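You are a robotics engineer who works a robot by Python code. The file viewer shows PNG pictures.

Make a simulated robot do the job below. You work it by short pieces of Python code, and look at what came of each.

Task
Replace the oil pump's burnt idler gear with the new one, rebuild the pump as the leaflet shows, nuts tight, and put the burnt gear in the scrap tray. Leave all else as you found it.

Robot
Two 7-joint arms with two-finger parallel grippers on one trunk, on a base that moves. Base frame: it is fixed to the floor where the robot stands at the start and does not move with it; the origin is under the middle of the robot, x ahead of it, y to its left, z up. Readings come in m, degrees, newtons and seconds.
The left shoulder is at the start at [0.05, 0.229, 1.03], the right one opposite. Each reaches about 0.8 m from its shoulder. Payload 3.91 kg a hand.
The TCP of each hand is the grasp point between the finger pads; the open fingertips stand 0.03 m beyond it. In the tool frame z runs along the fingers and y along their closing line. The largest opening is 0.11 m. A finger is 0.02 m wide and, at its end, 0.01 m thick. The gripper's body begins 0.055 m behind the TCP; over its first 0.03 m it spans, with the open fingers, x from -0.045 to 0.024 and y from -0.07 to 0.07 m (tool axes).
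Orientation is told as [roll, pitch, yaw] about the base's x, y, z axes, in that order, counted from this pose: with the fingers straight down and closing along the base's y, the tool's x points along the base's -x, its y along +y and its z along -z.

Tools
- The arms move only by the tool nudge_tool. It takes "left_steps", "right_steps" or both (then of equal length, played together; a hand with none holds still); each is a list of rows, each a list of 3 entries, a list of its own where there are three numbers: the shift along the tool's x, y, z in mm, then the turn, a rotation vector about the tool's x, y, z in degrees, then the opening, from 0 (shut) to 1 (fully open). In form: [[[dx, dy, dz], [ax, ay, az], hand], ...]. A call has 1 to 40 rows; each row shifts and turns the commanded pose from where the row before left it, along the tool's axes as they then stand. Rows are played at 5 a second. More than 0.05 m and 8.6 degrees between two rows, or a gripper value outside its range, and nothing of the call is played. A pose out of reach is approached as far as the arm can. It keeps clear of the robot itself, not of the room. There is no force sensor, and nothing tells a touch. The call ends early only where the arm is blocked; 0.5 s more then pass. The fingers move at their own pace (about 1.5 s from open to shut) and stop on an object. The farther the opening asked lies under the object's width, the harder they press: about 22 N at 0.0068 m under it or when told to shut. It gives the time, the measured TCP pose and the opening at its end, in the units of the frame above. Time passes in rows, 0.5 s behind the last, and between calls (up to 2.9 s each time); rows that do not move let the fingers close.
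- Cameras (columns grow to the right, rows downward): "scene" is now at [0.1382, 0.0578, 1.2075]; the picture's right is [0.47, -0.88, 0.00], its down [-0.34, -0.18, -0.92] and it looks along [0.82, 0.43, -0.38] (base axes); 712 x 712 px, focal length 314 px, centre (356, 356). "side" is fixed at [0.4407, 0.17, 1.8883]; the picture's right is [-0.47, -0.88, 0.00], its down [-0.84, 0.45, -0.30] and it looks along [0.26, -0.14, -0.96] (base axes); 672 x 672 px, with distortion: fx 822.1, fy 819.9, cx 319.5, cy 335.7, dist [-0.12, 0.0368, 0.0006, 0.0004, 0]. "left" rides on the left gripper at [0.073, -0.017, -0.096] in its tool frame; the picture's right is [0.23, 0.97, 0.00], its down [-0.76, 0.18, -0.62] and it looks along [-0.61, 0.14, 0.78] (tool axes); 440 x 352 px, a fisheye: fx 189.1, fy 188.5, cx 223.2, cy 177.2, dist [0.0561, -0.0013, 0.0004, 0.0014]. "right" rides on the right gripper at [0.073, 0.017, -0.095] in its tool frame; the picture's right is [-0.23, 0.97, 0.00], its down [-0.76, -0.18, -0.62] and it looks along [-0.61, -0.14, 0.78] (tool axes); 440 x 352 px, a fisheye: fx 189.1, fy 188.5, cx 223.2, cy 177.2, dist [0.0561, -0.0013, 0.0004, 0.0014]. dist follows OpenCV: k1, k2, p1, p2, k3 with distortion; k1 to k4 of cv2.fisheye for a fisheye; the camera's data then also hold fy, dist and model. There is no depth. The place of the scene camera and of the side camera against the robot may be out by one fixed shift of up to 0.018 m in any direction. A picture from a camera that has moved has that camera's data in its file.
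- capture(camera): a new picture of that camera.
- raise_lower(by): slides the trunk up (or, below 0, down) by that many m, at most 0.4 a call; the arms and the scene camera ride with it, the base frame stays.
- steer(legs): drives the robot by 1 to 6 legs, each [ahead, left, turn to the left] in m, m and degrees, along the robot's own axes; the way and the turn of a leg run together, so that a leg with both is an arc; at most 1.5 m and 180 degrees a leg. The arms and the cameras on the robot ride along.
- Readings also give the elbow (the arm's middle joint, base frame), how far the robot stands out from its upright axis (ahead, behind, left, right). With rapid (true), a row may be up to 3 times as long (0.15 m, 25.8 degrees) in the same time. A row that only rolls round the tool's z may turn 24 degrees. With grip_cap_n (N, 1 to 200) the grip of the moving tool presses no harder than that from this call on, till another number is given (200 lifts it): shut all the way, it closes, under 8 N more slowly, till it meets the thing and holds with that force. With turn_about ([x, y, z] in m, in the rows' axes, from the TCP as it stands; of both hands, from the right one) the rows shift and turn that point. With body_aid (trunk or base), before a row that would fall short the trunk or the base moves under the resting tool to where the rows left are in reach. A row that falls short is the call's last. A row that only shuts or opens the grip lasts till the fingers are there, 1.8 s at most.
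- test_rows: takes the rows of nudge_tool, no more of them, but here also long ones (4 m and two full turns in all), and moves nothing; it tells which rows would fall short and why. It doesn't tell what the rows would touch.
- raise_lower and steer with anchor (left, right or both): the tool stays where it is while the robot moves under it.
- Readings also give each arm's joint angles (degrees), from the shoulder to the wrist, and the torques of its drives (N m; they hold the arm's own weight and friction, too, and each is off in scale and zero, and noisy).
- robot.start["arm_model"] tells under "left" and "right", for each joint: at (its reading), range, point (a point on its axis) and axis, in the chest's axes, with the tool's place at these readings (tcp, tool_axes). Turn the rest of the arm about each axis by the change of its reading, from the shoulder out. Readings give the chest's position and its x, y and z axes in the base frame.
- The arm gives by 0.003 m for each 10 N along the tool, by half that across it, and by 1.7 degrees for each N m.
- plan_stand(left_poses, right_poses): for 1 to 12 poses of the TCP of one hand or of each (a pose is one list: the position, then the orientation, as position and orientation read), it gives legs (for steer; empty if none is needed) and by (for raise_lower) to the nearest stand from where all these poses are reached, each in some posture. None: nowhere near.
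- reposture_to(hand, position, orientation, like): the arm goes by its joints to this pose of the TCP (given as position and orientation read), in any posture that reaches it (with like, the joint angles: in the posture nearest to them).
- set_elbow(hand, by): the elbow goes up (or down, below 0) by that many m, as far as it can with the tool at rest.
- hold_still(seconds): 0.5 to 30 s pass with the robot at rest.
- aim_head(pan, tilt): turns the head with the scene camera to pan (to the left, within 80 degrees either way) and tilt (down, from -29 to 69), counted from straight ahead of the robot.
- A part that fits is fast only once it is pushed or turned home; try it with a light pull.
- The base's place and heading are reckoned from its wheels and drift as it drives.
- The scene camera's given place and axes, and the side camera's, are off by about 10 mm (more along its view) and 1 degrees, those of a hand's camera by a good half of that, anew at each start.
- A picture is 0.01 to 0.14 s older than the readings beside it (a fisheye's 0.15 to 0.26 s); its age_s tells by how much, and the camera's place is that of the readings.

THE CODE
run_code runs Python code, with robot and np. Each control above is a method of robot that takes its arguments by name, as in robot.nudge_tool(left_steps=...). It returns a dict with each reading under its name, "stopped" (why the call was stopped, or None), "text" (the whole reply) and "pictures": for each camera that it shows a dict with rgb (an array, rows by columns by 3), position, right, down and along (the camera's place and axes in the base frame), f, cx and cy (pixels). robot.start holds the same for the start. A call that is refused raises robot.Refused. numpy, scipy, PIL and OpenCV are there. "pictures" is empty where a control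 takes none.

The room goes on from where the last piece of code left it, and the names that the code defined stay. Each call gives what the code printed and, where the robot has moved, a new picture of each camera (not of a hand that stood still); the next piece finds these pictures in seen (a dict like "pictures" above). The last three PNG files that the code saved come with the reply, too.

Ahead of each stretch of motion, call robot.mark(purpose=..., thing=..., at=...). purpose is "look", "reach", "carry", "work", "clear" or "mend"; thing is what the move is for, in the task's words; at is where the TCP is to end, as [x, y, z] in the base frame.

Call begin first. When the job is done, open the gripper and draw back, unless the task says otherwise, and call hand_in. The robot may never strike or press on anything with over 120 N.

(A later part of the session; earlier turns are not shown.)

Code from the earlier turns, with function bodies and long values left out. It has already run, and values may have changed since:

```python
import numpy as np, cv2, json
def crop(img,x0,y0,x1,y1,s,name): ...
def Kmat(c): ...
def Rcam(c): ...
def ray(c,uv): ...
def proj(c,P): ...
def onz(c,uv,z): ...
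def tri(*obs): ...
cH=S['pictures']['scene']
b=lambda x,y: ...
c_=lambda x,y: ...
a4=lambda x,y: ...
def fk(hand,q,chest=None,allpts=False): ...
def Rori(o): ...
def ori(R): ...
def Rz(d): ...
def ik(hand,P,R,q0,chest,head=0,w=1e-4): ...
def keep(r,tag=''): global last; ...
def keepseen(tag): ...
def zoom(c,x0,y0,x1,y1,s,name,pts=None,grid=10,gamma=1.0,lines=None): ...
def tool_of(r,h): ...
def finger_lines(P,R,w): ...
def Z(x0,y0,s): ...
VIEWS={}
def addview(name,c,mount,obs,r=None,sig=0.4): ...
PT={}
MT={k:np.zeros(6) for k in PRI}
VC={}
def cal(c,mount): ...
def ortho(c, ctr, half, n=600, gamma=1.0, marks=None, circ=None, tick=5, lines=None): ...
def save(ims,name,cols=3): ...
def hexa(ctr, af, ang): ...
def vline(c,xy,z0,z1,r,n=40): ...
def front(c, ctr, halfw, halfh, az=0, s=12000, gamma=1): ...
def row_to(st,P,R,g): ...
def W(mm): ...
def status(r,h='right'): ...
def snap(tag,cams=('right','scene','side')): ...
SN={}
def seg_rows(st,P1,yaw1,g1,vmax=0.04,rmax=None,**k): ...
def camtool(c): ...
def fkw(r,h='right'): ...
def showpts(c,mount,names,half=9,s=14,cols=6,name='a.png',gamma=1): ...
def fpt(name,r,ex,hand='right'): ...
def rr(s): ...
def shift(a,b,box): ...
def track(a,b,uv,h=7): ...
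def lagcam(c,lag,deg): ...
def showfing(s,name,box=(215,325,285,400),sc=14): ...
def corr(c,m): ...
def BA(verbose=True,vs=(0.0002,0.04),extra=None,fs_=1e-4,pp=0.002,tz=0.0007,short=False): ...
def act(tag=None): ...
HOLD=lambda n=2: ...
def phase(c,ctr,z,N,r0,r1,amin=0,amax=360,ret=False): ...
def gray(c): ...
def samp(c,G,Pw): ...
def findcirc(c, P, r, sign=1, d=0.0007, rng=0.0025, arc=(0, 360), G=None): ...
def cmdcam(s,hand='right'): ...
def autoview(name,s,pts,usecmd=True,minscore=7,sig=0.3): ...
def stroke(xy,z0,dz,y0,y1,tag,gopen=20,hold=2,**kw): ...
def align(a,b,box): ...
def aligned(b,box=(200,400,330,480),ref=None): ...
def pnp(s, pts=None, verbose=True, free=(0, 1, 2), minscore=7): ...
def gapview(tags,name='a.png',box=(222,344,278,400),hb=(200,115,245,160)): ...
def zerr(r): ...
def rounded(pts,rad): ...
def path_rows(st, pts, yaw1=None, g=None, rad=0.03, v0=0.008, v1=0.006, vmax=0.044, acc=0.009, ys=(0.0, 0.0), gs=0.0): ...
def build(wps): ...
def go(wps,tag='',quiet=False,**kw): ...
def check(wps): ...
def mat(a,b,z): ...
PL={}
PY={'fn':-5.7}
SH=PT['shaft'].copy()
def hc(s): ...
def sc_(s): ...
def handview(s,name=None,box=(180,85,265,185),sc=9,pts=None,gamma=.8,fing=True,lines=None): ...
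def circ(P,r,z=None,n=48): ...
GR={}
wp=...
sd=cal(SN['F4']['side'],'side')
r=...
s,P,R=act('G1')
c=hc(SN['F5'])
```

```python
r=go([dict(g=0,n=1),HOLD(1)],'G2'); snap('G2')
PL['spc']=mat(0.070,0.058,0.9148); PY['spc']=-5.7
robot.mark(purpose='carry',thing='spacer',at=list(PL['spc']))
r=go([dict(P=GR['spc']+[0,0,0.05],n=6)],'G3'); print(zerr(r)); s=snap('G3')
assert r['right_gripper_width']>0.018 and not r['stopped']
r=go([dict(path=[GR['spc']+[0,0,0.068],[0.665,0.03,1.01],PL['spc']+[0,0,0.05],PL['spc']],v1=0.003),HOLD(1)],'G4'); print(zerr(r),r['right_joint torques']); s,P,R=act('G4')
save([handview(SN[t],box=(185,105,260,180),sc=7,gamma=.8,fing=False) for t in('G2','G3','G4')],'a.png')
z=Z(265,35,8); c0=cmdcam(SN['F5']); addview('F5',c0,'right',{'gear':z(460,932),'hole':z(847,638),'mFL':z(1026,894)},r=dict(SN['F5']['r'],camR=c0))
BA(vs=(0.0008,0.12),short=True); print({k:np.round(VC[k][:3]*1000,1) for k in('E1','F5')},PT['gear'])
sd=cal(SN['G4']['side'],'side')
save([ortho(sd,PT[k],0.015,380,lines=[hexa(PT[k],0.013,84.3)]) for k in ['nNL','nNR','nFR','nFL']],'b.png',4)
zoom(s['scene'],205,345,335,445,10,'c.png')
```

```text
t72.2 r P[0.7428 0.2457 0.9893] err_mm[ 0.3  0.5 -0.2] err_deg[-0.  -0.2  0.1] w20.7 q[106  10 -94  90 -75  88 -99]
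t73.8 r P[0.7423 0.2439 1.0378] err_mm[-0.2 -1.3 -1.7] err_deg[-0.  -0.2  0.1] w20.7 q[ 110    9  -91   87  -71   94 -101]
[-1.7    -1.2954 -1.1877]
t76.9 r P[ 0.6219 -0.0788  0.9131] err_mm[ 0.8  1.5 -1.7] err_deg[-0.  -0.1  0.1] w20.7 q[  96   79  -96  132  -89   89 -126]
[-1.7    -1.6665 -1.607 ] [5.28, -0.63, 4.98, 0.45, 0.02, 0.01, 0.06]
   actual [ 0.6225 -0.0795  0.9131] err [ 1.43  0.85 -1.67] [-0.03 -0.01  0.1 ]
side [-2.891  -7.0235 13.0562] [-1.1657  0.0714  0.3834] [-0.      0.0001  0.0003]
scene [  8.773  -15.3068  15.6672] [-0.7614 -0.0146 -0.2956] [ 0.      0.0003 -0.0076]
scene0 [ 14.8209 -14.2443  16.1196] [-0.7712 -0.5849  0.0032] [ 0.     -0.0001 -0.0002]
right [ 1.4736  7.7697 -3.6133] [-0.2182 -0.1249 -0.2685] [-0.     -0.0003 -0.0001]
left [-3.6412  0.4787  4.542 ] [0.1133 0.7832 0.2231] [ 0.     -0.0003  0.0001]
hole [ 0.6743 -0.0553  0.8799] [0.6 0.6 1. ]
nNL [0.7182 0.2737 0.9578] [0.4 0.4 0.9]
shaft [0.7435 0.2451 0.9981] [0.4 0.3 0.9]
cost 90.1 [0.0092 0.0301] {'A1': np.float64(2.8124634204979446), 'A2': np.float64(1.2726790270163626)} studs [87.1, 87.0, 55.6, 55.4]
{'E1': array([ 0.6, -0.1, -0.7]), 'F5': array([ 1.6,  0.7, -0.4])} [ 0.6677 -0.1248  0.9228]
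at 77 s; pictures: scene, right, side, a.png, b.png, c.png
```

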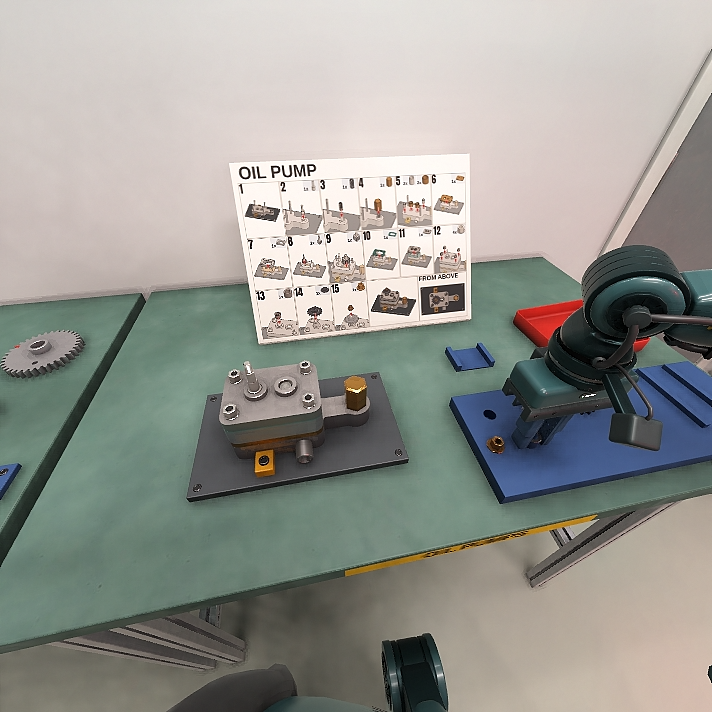

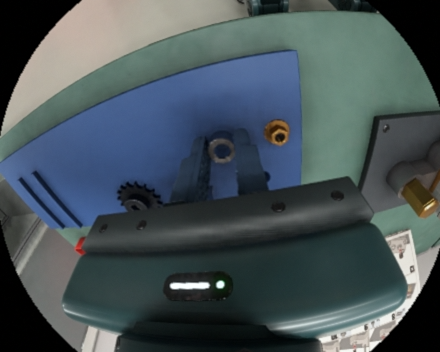

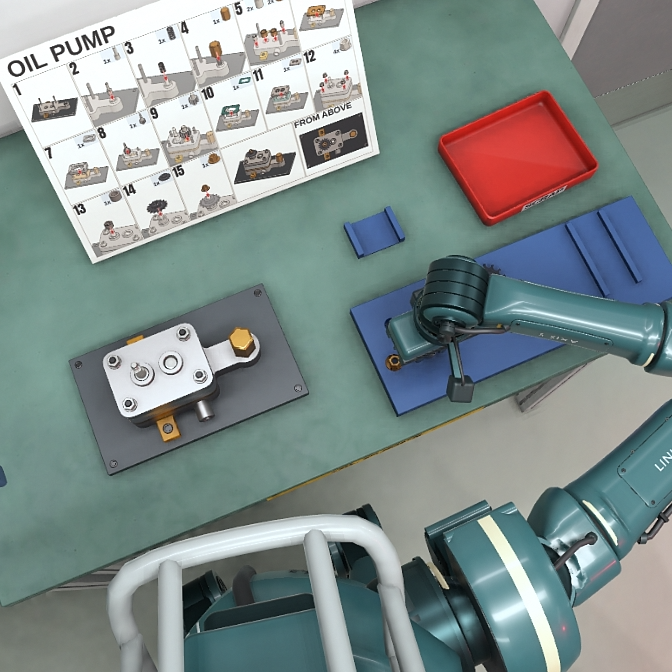

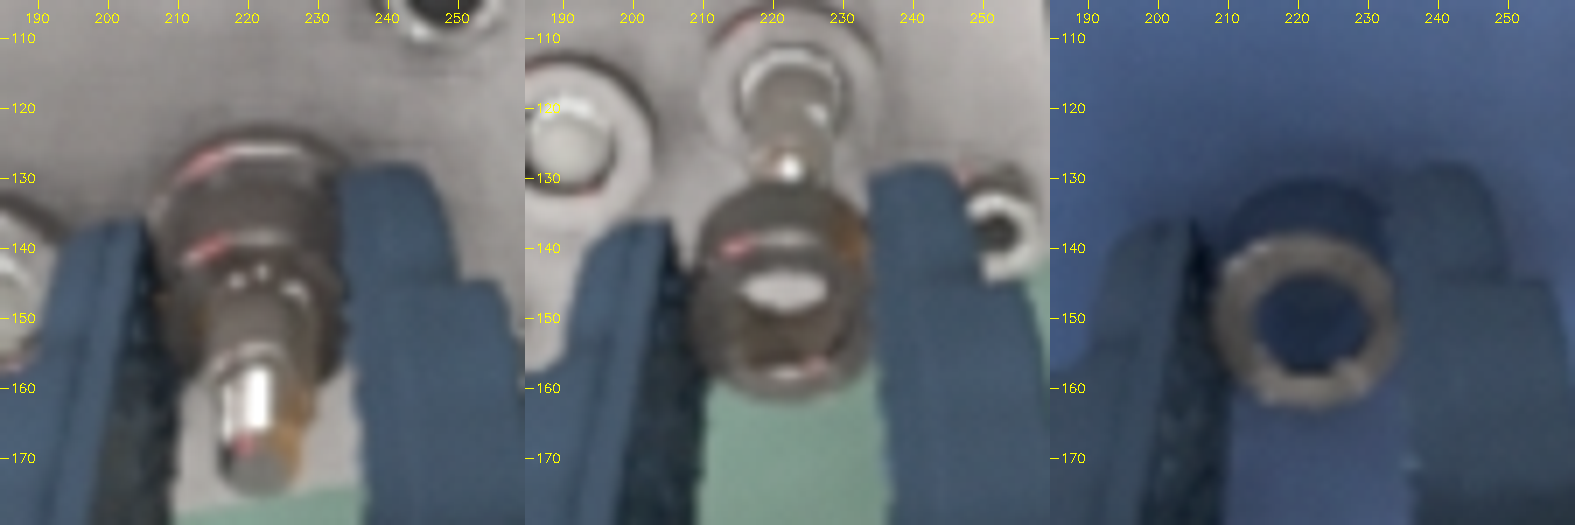

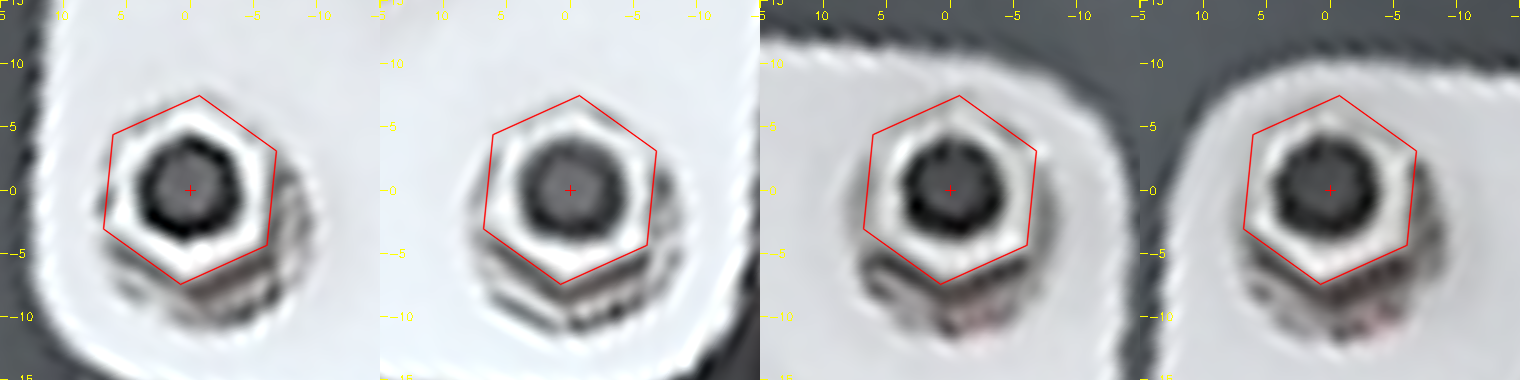

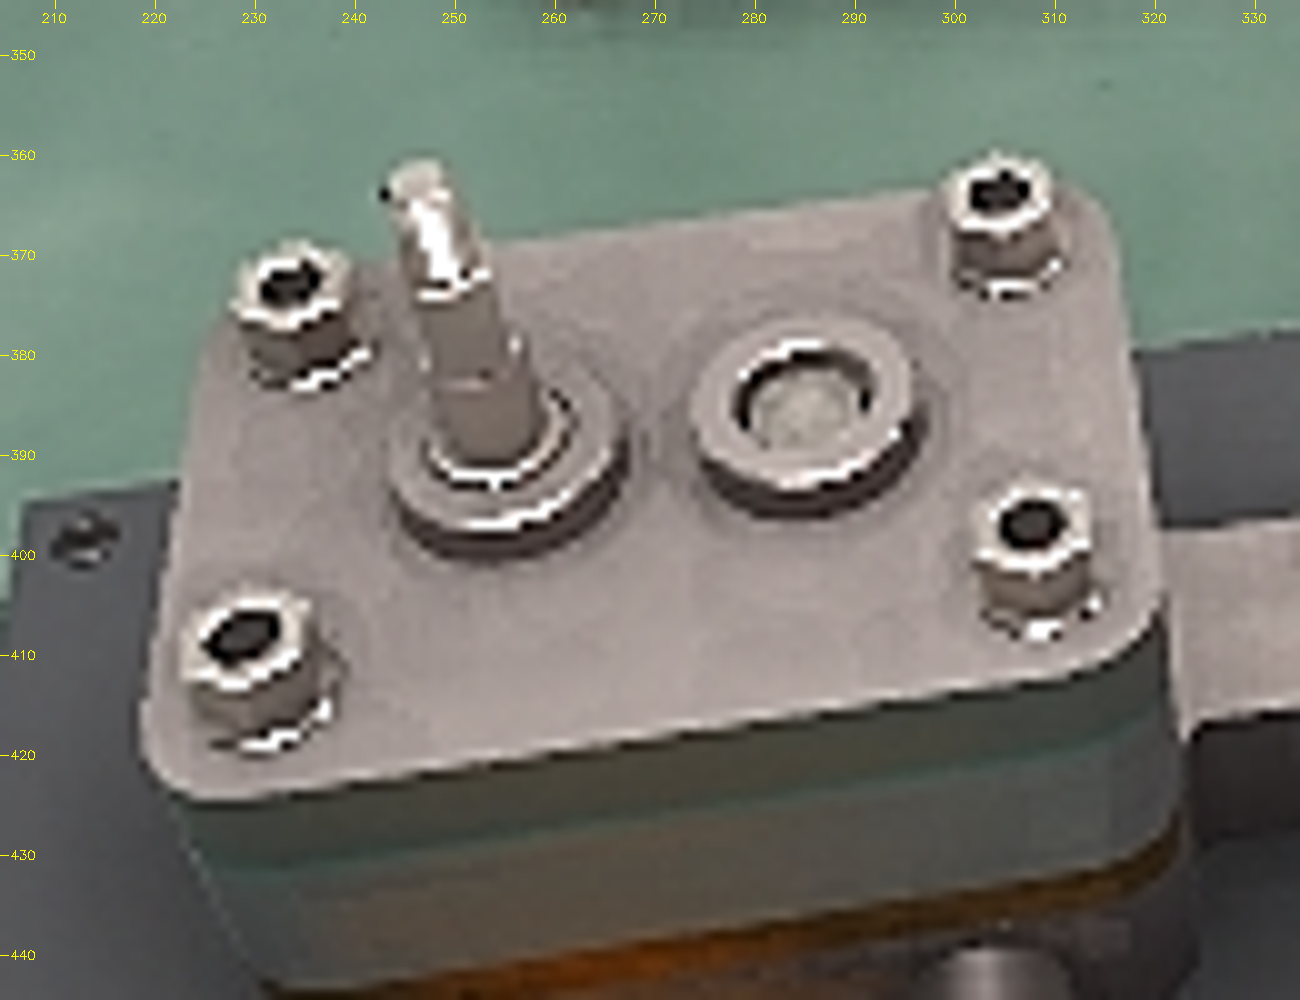

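```python
PC=np.mean([PT[k] for k in('nNL','nNR','nFL','nFR')],0); d=(PT['nNL']-PT['nNR'])+(PT['nFL']-PT['nFR']); PANG=np.degrees(np.arctan2(d[1],d[0]))-90; print(PC,PANG)
PX=Rz(PANG)@[1,0,0]; PYv=Rz(PANG)@[0,1,0]
def pp(x,y,z): return np.array([*(PC+PX*x+PYv*y)[:2],z])
def rrect(c,ang,hx,hy,r,z,n=8):
    o=[]
    for (sx,sy,a0) in((1,1,0),(-1,1,90),(-1,-1,180),(1,-1,270)):
        for a in np.radians(np.linspace(a0,a0+90,n)): o.append([sx*(hx-r)+r*np.cos(a),sy*(hy-r)+r*np.sin(a),0])
    o.append(o[0]); o=np.array(o)@Rz(ang).T+[c[0],c[1],0]; o[:,2]=z; return o
def vcam(k): v=VIEWS[k]; return corr(v['c'],MT[v['mount']]+np.r_[VC.get(k,np.zeros(6)),0,0,0])
zc=0.947
L=[rrect(PC,PANG,.0395,.0555,.012,zc)]
save([ortho(c,[*PC[:2],zc],0.062,510,lines=L,tick=10) for c in(sd,vcam('B1'),vcam('B4'),vcam('B5'),hc(SN['F3']),sc_(s))],'a.png')
sc=sc_(s)
save([front(sc,pp(-0.0395,0,0.92),0.06,0.04,az=PANG,s=12000,gamma=.7)],'b.png')
save([front(cal(cH,'scene0'),PT['nNR']-[0,0,.006],0.016,0.016,az=12,s=18000),front(vcam('E1'),PT['nFR']-[0,0,.006],0.016,0.016,az=43,s=18000),front(sc,PT['nNR']-[0,0,.006],0.016,0.016,az=-6,s=18000)],'c.png')
```

```text
[0.7417 0.2276 0.9578] -5.524689780733468
at 77 s; pictures: a.png, b.png, c.png
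```

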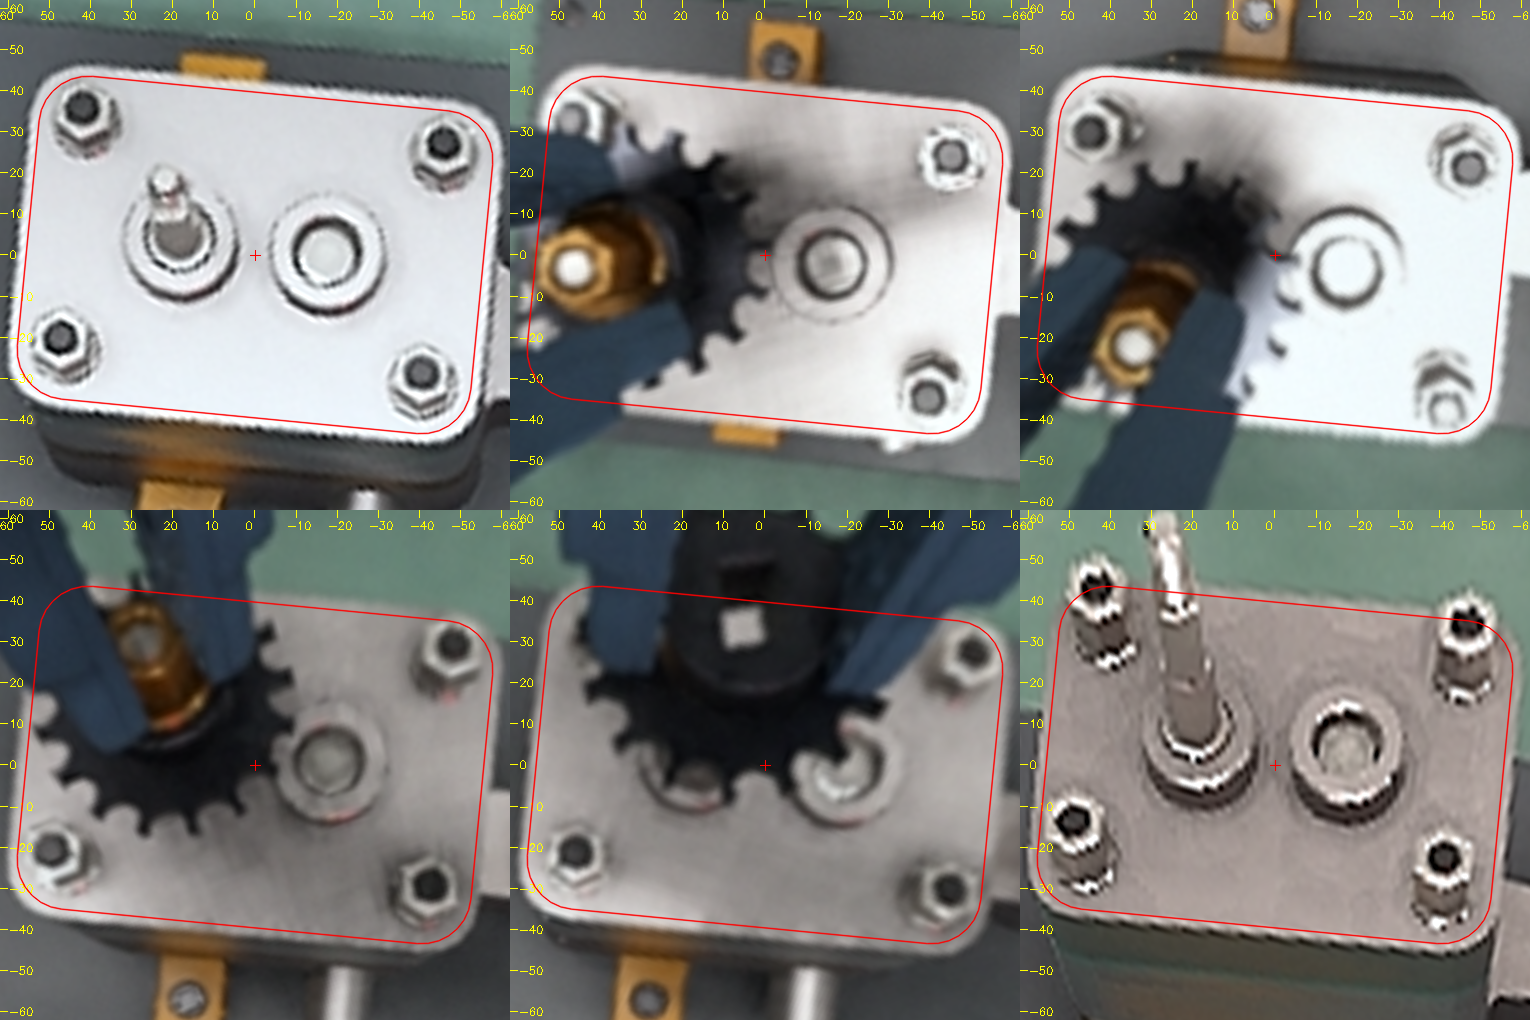

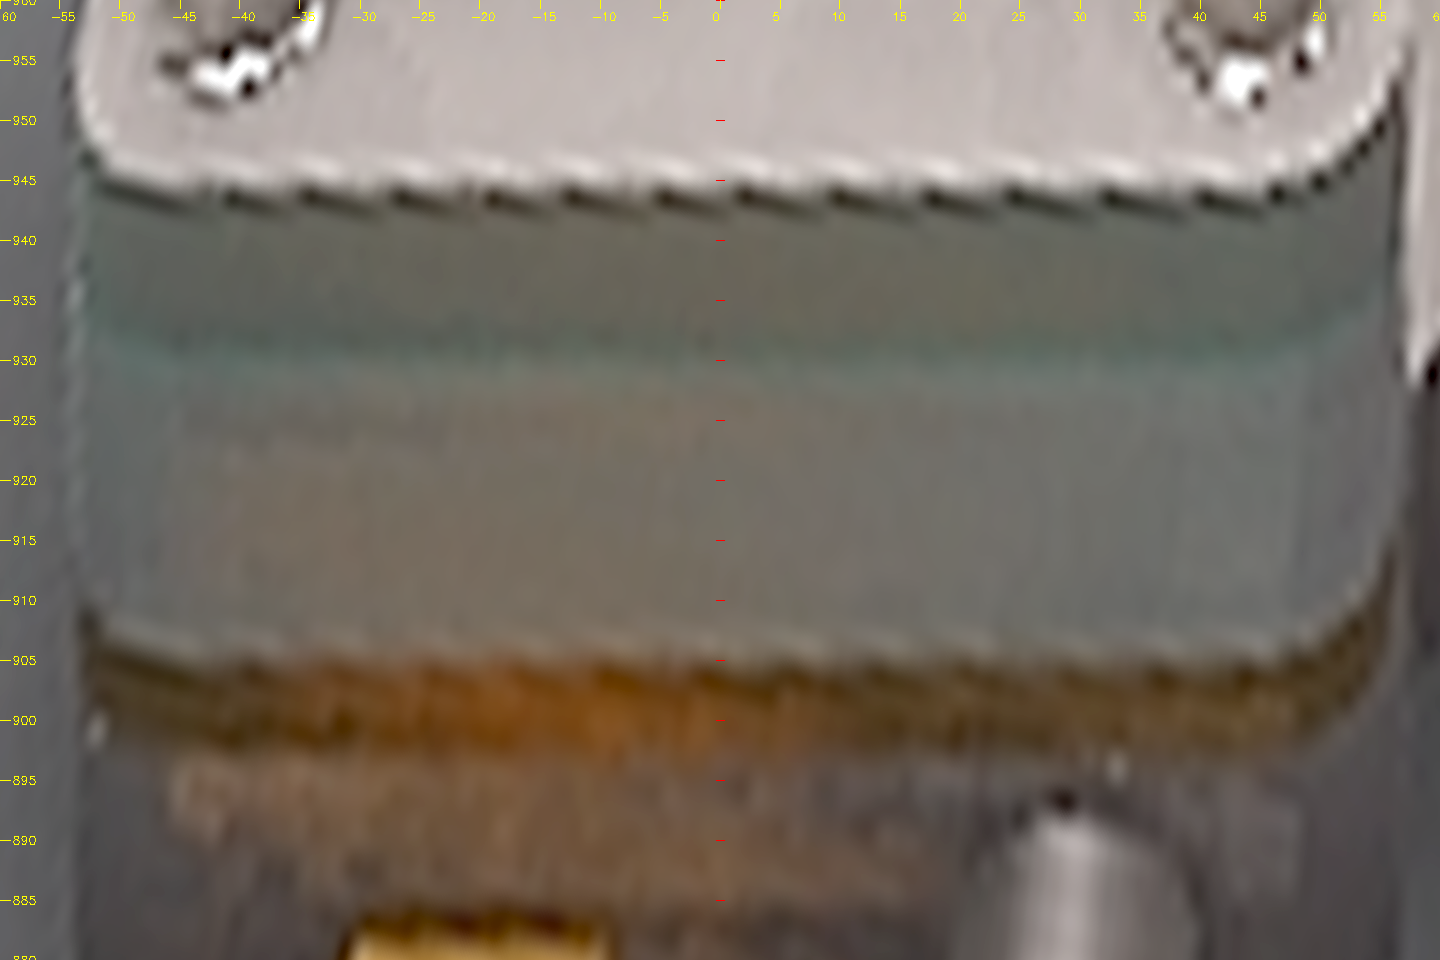

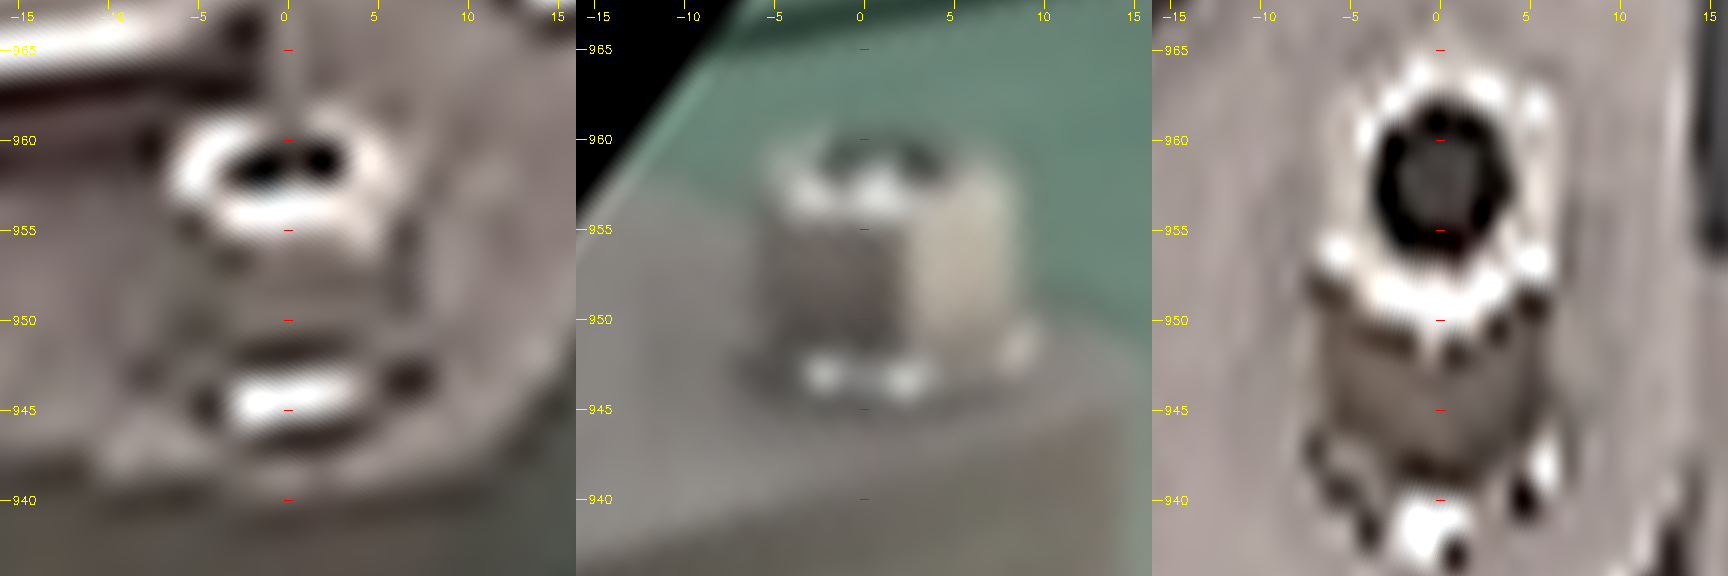

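```python
PL['spc'][2]=0.9138
r=go([dict(P=PL['spc'],n=1),HOLD(1)],'G5'); print(zerr(r),r['right_joint torques'])
robot.mark(purpose='clear',thing='spacer',at=[PL['spc'][0],PL['spc'][1],0.97])
r=go([dict(g=W(30),n=1),HOLD(1)],'G6'); snap('G6')
N=PT['nNR']; ZN=0.980
robot.mark(purpose='reach',thing='cover nut',at=[N[0],N[1],ZN])
wp=[dict(path=[PL['spc']+[0,0,0.075],[0.68,0.10,1.03],[N[0],N[1],1.025],[N[0],N[1],1.0]],yaw=-245.5,ys=(0.02,0.005),g=W(22),gs=0.05),HOLD(2)]
check(wp); r=go(wp,'H1'); s,P,R=act('H1'); pnp(s)
def nutloc(s,P,r_=0.004):
    q,sc=findcirc(hc(s),P,r_,1); print('   seen-expected',np.round((q-P)[:2]*1000,2),'score %.1f'%sc); return q
nutloc(s,N)
handview(s,'a.png',box=(185,105,260,170),sc=12,fing=False,pts=[N],lines=[hexa(N,0.013,84.5)],gamma=1.2)
```

```text
t77.8 r P[ 0.6214 -0.0793  0.9129] err_mm[ 0.3  1.  -0.9] err_deg[-0.  -0.1  0.1] w20.7 q[  96   79  -96  132  -89   89 -126]
[-0.9    -2.1225 -1.0488] [4.56, 0.15, 4.92, 0.02, -0.03, 0.02, 0.07]
t78.5 r P[ 0.6213 -0.0793  0.9129] err_mm[ 0.2  1.  -0.9] err_deg[-0.  -0.2  0.1] w29.6 q[  96   79  -96  132  -89   89 -126]
33 rows every row is in reach
t85.2 r P[0.7102 0.1862 0.9994] err_mm[ 0.3 -0.7 -0.6] err_deg[ 0.2 -0.  -0. ] w21.7 q[ 121   19 -109  104  -63   76  138]
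   actual [0.7105 0.1881 0.9987] err [ 0.55  1.17 -1.25] [ 0.19 -0.04 -0.11]
   pnp ['nFR'] [0.99 0.46 0.49] rms 0.00
   seen-expected [-1.09 -0.38] score 10.0
at 85 s; pictures: scene, right, side, a.png
```

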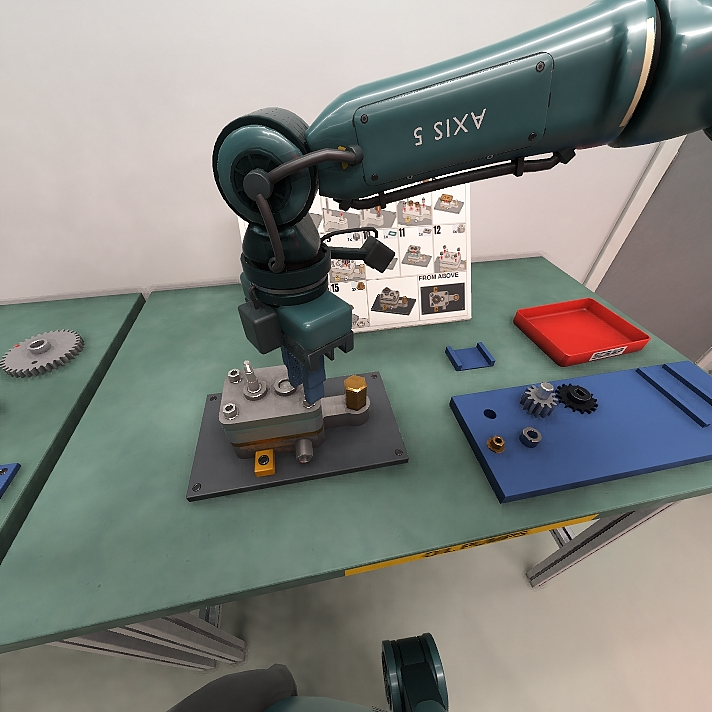

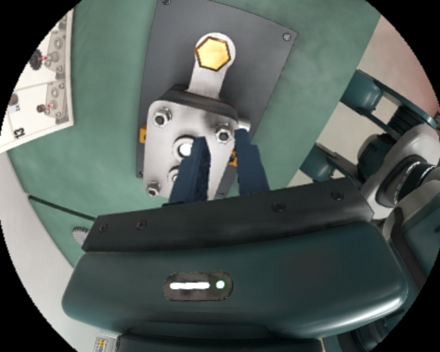

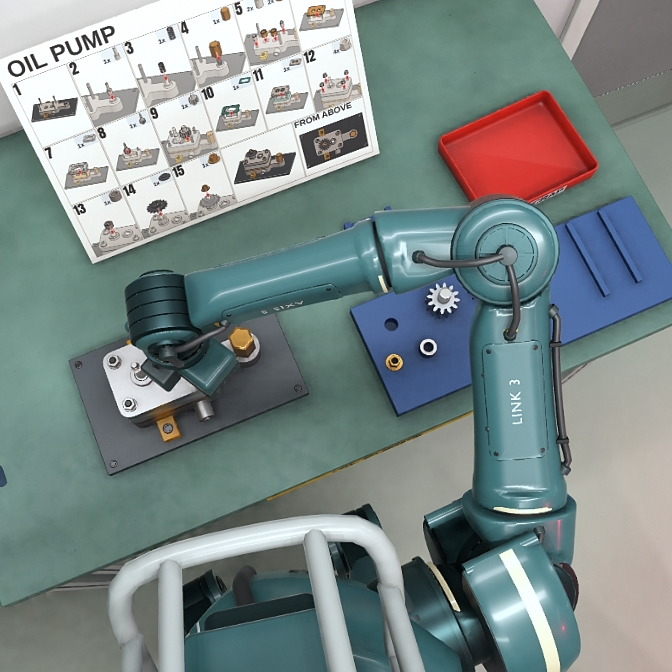

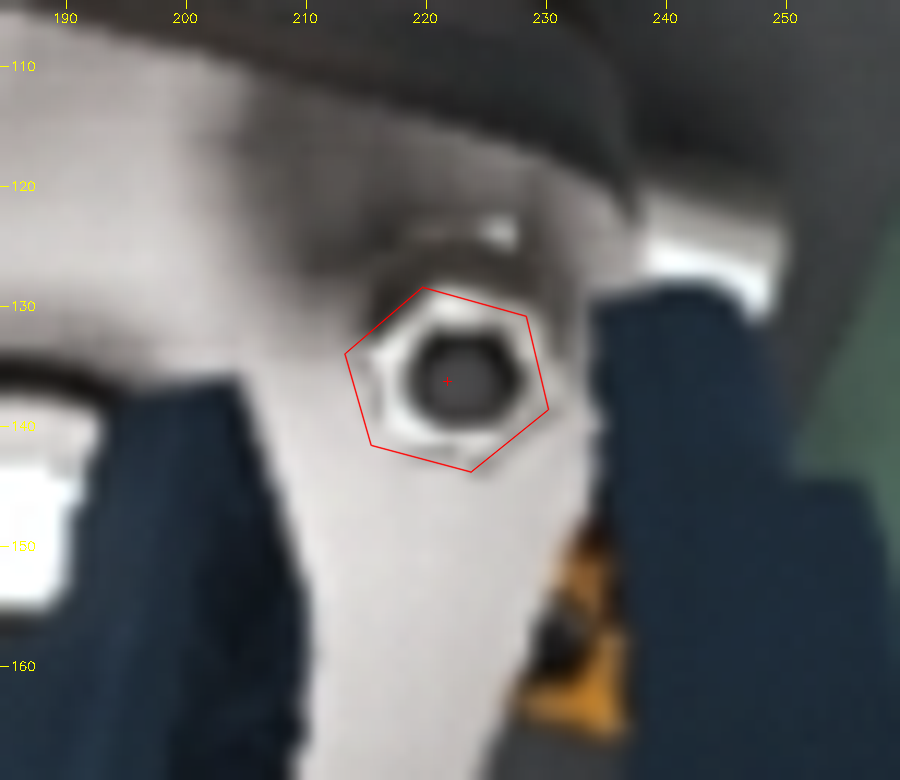

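```python
AX={'nNR':PT['nNR'][:2]+[-0.0005,-0.0002]}; xy=AX['nNR']
r=go([dict(P=[*xy,ZN],n=4),dict(g=0,n=1),HOLD(1)],'H2'); s,P,R=act('H2'); pnp(s); nutloc(s,N); print(zerr(r),r['right_joint torques'])
assert 0.0115<r['right_gripper_width']<0.0135
robot.mark(purpose='work',thing='cover nut',at=[*xy,ZN+0.001])
r=go([dict(yaw=-245.5+20,n=3),dict(P=[*xy,ZN+0.001],yaw=48,rmax=23.5),HOLD(2)],'H3'); s,P,R=act('H3'); pnp(s); print(zerr(r),r['right_joint torques'])
save([handview(SN[t],box=(195,115,250,170),sc=11,gamma=.8,fing=False) for t in('H2','H3')],'a.png')
save([zoom(aligned(SN[t]['scene'],(200,420,280,490))[0],282,368,334,420,12,None,gamma=.8) for t in('G6','H3')],'b.png')
```

```text
t87.0 r P[0.7104 0.1873 0.9788] err_mm[ 1.   0.6 -1.2] err_deg[0.1 0.  0.1] w12.3 q[ 120   19 -110  105  -65   74  139]
   actual [0.7101 0.1873 0.9781] err [ 0.63  0.58 -1.89] [ 0.15  0.05 -0.06]
   pnp ['nFR'] [0.89 0.08 0.34] rms 0.00
   seen-expected [-0.51 -0.41] score 7.3
[-1.2    -1.8901 -0.1921] [9.01, 1.38, 5.48, -2.12, -0.26, -0.26, 0.03]
t90.7 r P[0.7087 0.1856 0.9801] err_mm[-0.7 -1.1 -0.9] err_deg[-0.1  0.2  0.4] w12.3 q[  98   22  -86  105  -81   95 -149]
   actual [0.7104 0.1875 0.9801] err [ 0.94  0.73 -0.92] [-0.04  0.27  0.21]
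Traceback (most recent call last):
  File "code43", line 6, in <module>
    r=go([dict(yaw=-245.5+20,n=3),dict(P=[*xy,ZN+0.001],yaw=48,rmax=23.5),HOLD(2)],'H3'); s,P,R=act('H3'); pnp(s); print(zerr(r),r['right_joint torques'])
                                                                                                           ~~~^^^
  File "code29", line 12, in pnp
    o=least_squares(f,np.zeros(3))
  File "code29", line 11, in f
    d=dict(c); d['position']=c['position']+x/1000; return np.r_[(proj(d,X)-U).ravel()/0.25,x/3]
                                                                 ~~~~^^^^^
  File "code2", line 16, in proj
    P=np.atleast_2d(np.array(P,float)); q=(P-c['position'])@Rcam(c).T
                                           ~^~~~~~~~~~~~~~
ValueError: operands could not be broadcast together with shapes (1,0) (3,)
at 91 s; pictures: scene, right, side
```

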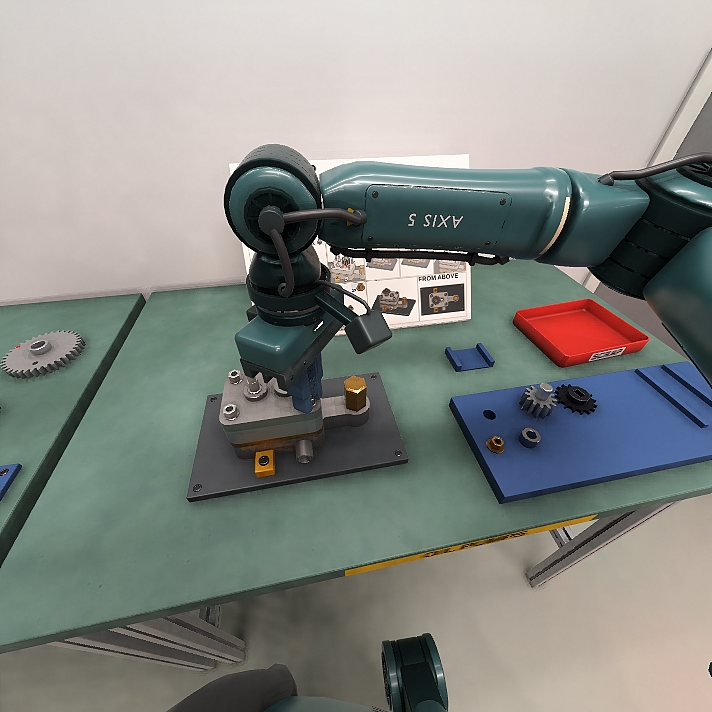

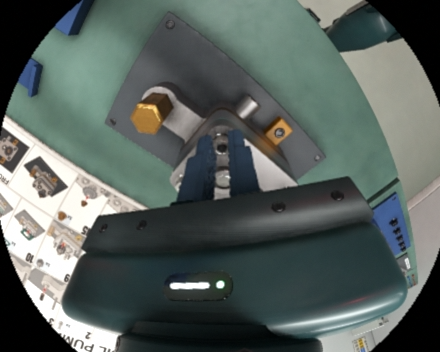

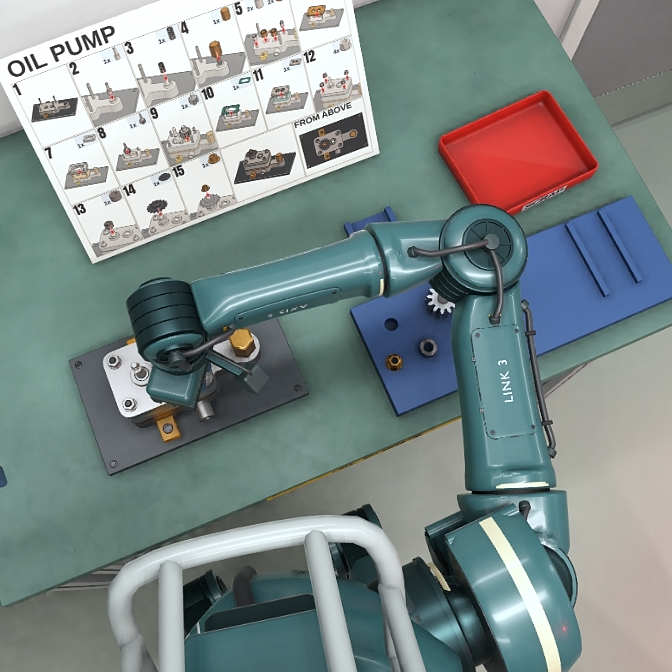

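```python
_pnp=pnp
def pnp(s,**k):
    try: return _pnp(s,**k)
    except ValueError: return None
def unscrew(key,zz,nmax,y0=-252,y1=48,over=0.004,pitch=0.0009):
    xy=AX[key]; tags=[]
    for i in range(nmax):
        zz+=pitch; t='%s_u%d'%(key,len([k for k in SN if k.startswith(key+'_u')]))
        r=stroke(xy,zz,over,y0,y1,t,hold=0,quiet=True); e=zerr(r); snap(t); tags.append(t)
        print(t,'z0 %.4f'%zz,np.round(e,1),'w%.1f'%(r['right_gripper_width']*1000),r['right_joint torques'],np.round(r['right_joint angles']))
        if r['stopped'] or e.mean()>-2.2 or not 0.0115<r['right_gripper_width']<0.0132: break
    return zz,tags,e.mean()>-2.2
zz,tags,free=unscrew('nNR',ZN,2)
save([handview(SN[t],box=(195,115,250,170),sc=7,gamma=.7,fing=False) for t in['H2','H3']+tags],'a.png',4)
```

```text
nNR_u0 z0 0.9809 [-2.6 -2.5 -3.3] w12.3 [11.58, 1.05, 8.35, -1.28, -0.29, 0.09, -0.02] [  98.   22.  -86.  105.  -81.   94. -149.]
nNR_u1 z0 0.9818 [-2.9 -2.5 -2.6] w12.3 [11.22, 1.28, 8.87, -1.86, -0.68, -0.16, 0.0] [  98.   22.  -86.  105.  -81.   95. -149.]
at 106 s; pictures: scene, side, a.png
```

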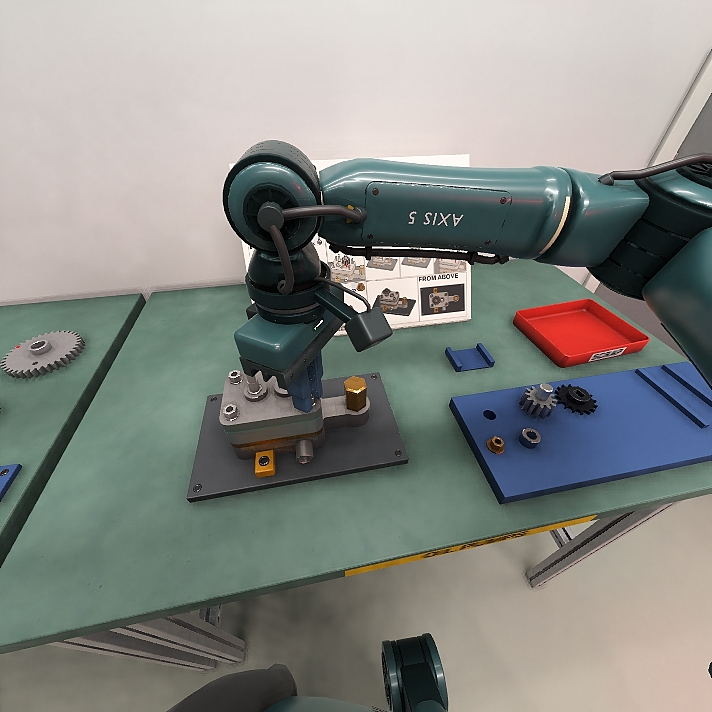

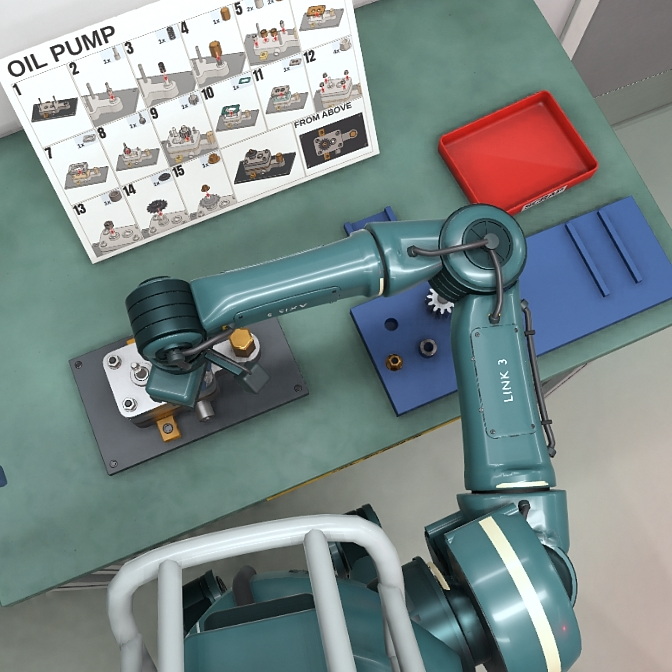

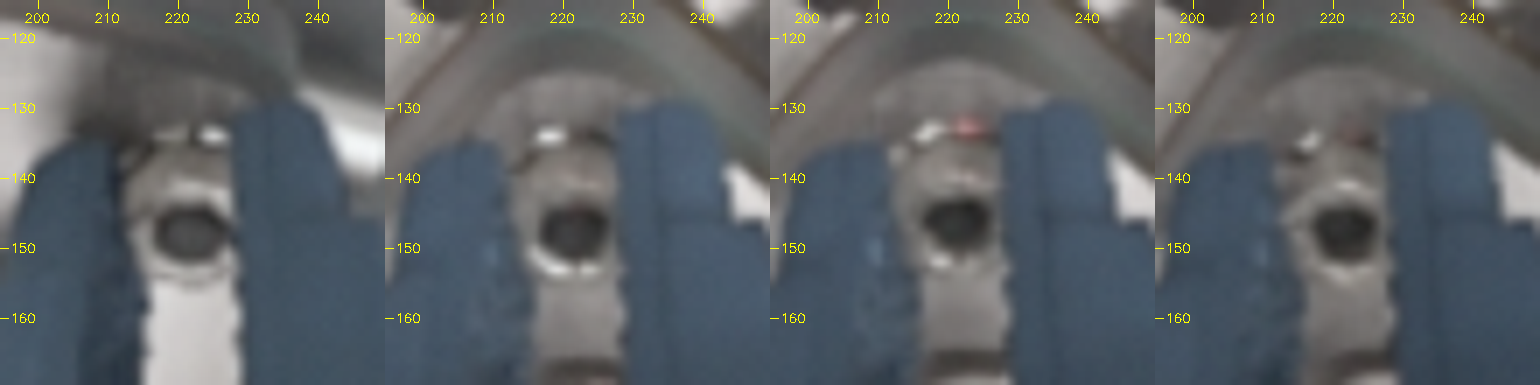

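```python
def unscrew(key,zz,nmax,y0=-252,y1=48,over=0.0044,pitch=0.0009,thr=-1.9):
    xy=AX[key]; tags=[]
    for i in range(nmax):
        zz+=pitch; t='%s_u%d'%(key,len([k for k in SN if k.startswith(key+'_u')]))
        r=stroke(xy,zz,over,y0,y1,t,hold=0,quiet=True); e=zerr(r); snap(t); tags.append(t)
        print(t,'z0 %.4f'%zz,np.round(e,1),'w%.1f'%(r['right_gripper_width']*1000),r['right_joint torques'],np.round(r['right_joint angles']))
        if r['stopped'] or e.mean()>thr or not 0.0115<r['right_gripper_width']<0.0132: break
    return zz,tags,e.mean()>thr
zz,tags,free=unscrew('nNR',zz,3)
save([handview(SN[t],box=(195,115,250,170),sc=7,gamma=.7,fing=False) for t in['nNR_u1']+tags],'a.png',4)
```

```text
nNR_u2 z0 0.9827 [-3.  -2.4 -3.5] w12.3 [11.39, 0.9, 8.92, -1.51, -0.23, -0.34, -0.04] [  99.   22.  -86.  105.  -80.   95. -149.]
nNR_u3 z0 0.9836 [-1.1 -0.2 -0.2] w12.3 [8.64, 0.16, 5.88, -0.8, -0.01, 0.03, 0.02] [  98.   21.  -85.  105.  -81.   96. -148.]
at 120 s; pictures: scene, right, side, a.png
```

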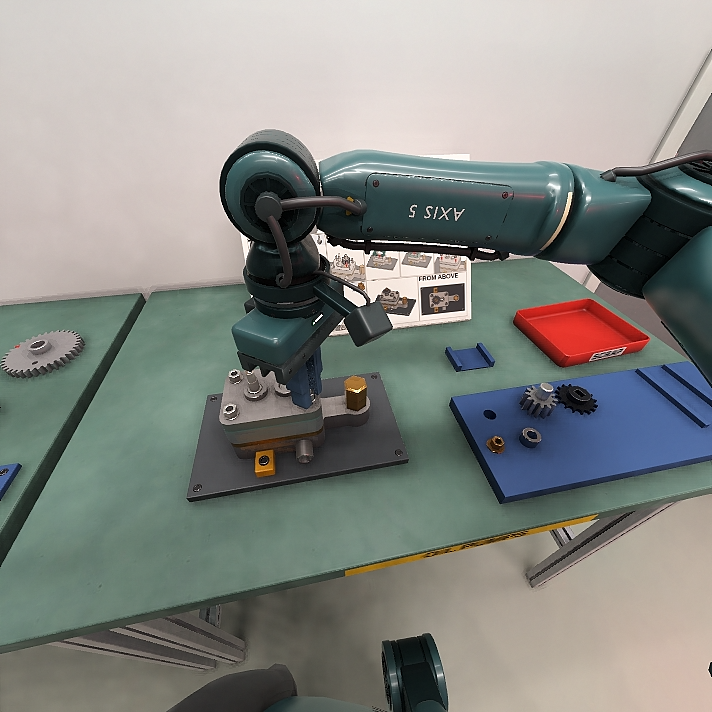

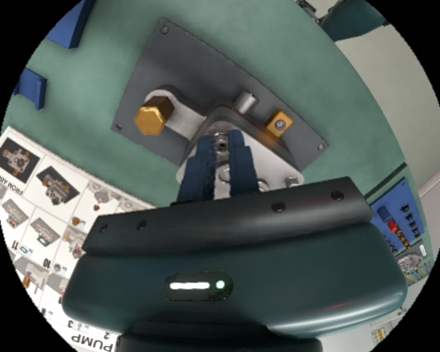

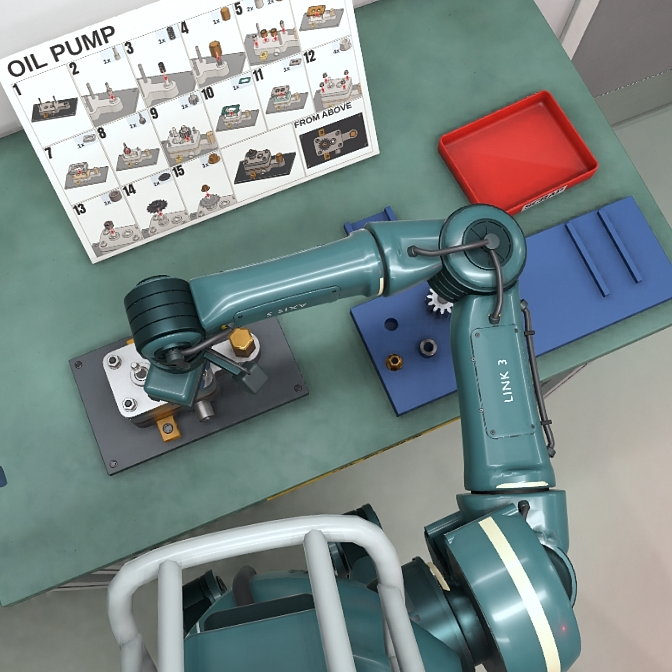

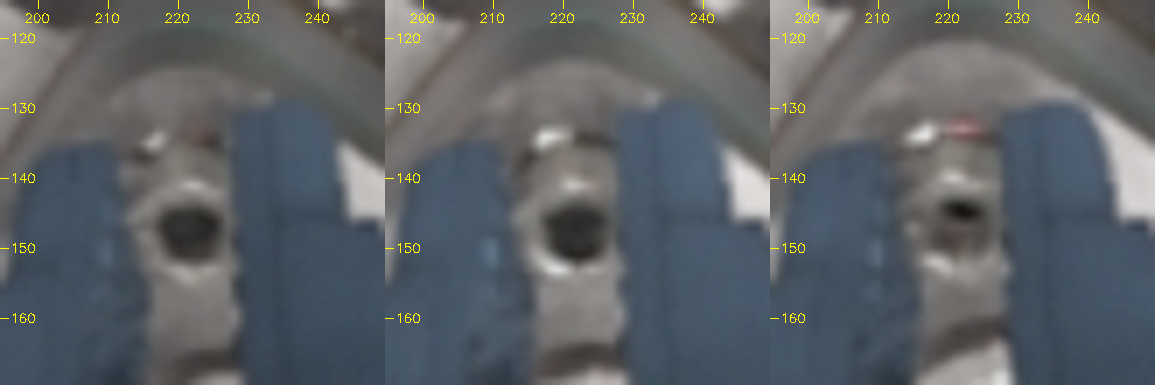

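```python
def nut_to_mat(key,a,b=0.05,z=0.9118,via=None):
    xy=AX[key]; PL[key]=mat(a,b,z); PY[key]=-95.5
    robot.mark(purpose='carry',thing='cover nut',at=list(PL[key]))
    pts=[[*xy,1.025]]+(via or [[0.665,0.04,1.01]])+[PL[key]+[0,0,0.06],PL[key]]
    r=go([dict(path=pts,yaw=PY[key],ys=(0.015,0.035),v0=0.004,v1=0.003,rad=0.025),HOLD(1)],key+'_down'); e=zerr(r); print(np.round(e,1),r['right_joint torques']); snap(key+'_down'); return e
nut_to_mat('nNR',0.115)
s=SN['nNR_down']
save([handview(s,box=(195,115,250,170),sc=10,gamma=.7,fing=False)],'a.png',4)
zoom(s['scene'],270,350,340,430,12,'b.png')
```

```text
t124.9 r P[ 0.6118 -0.1236  0.9127] err_mm[3.  1.3 0.9] err_deg[-0.1  0.1  0.2] w12.3 q[ 96  87 -96 130 -90  90 -46]
[0.9 0.4 1.4] [3.22, -0.01, 4.58, -0.15, -0.09, -0.09, -0.06]
at 125 s; pictures: scene, right, side, a.png, b.png
```

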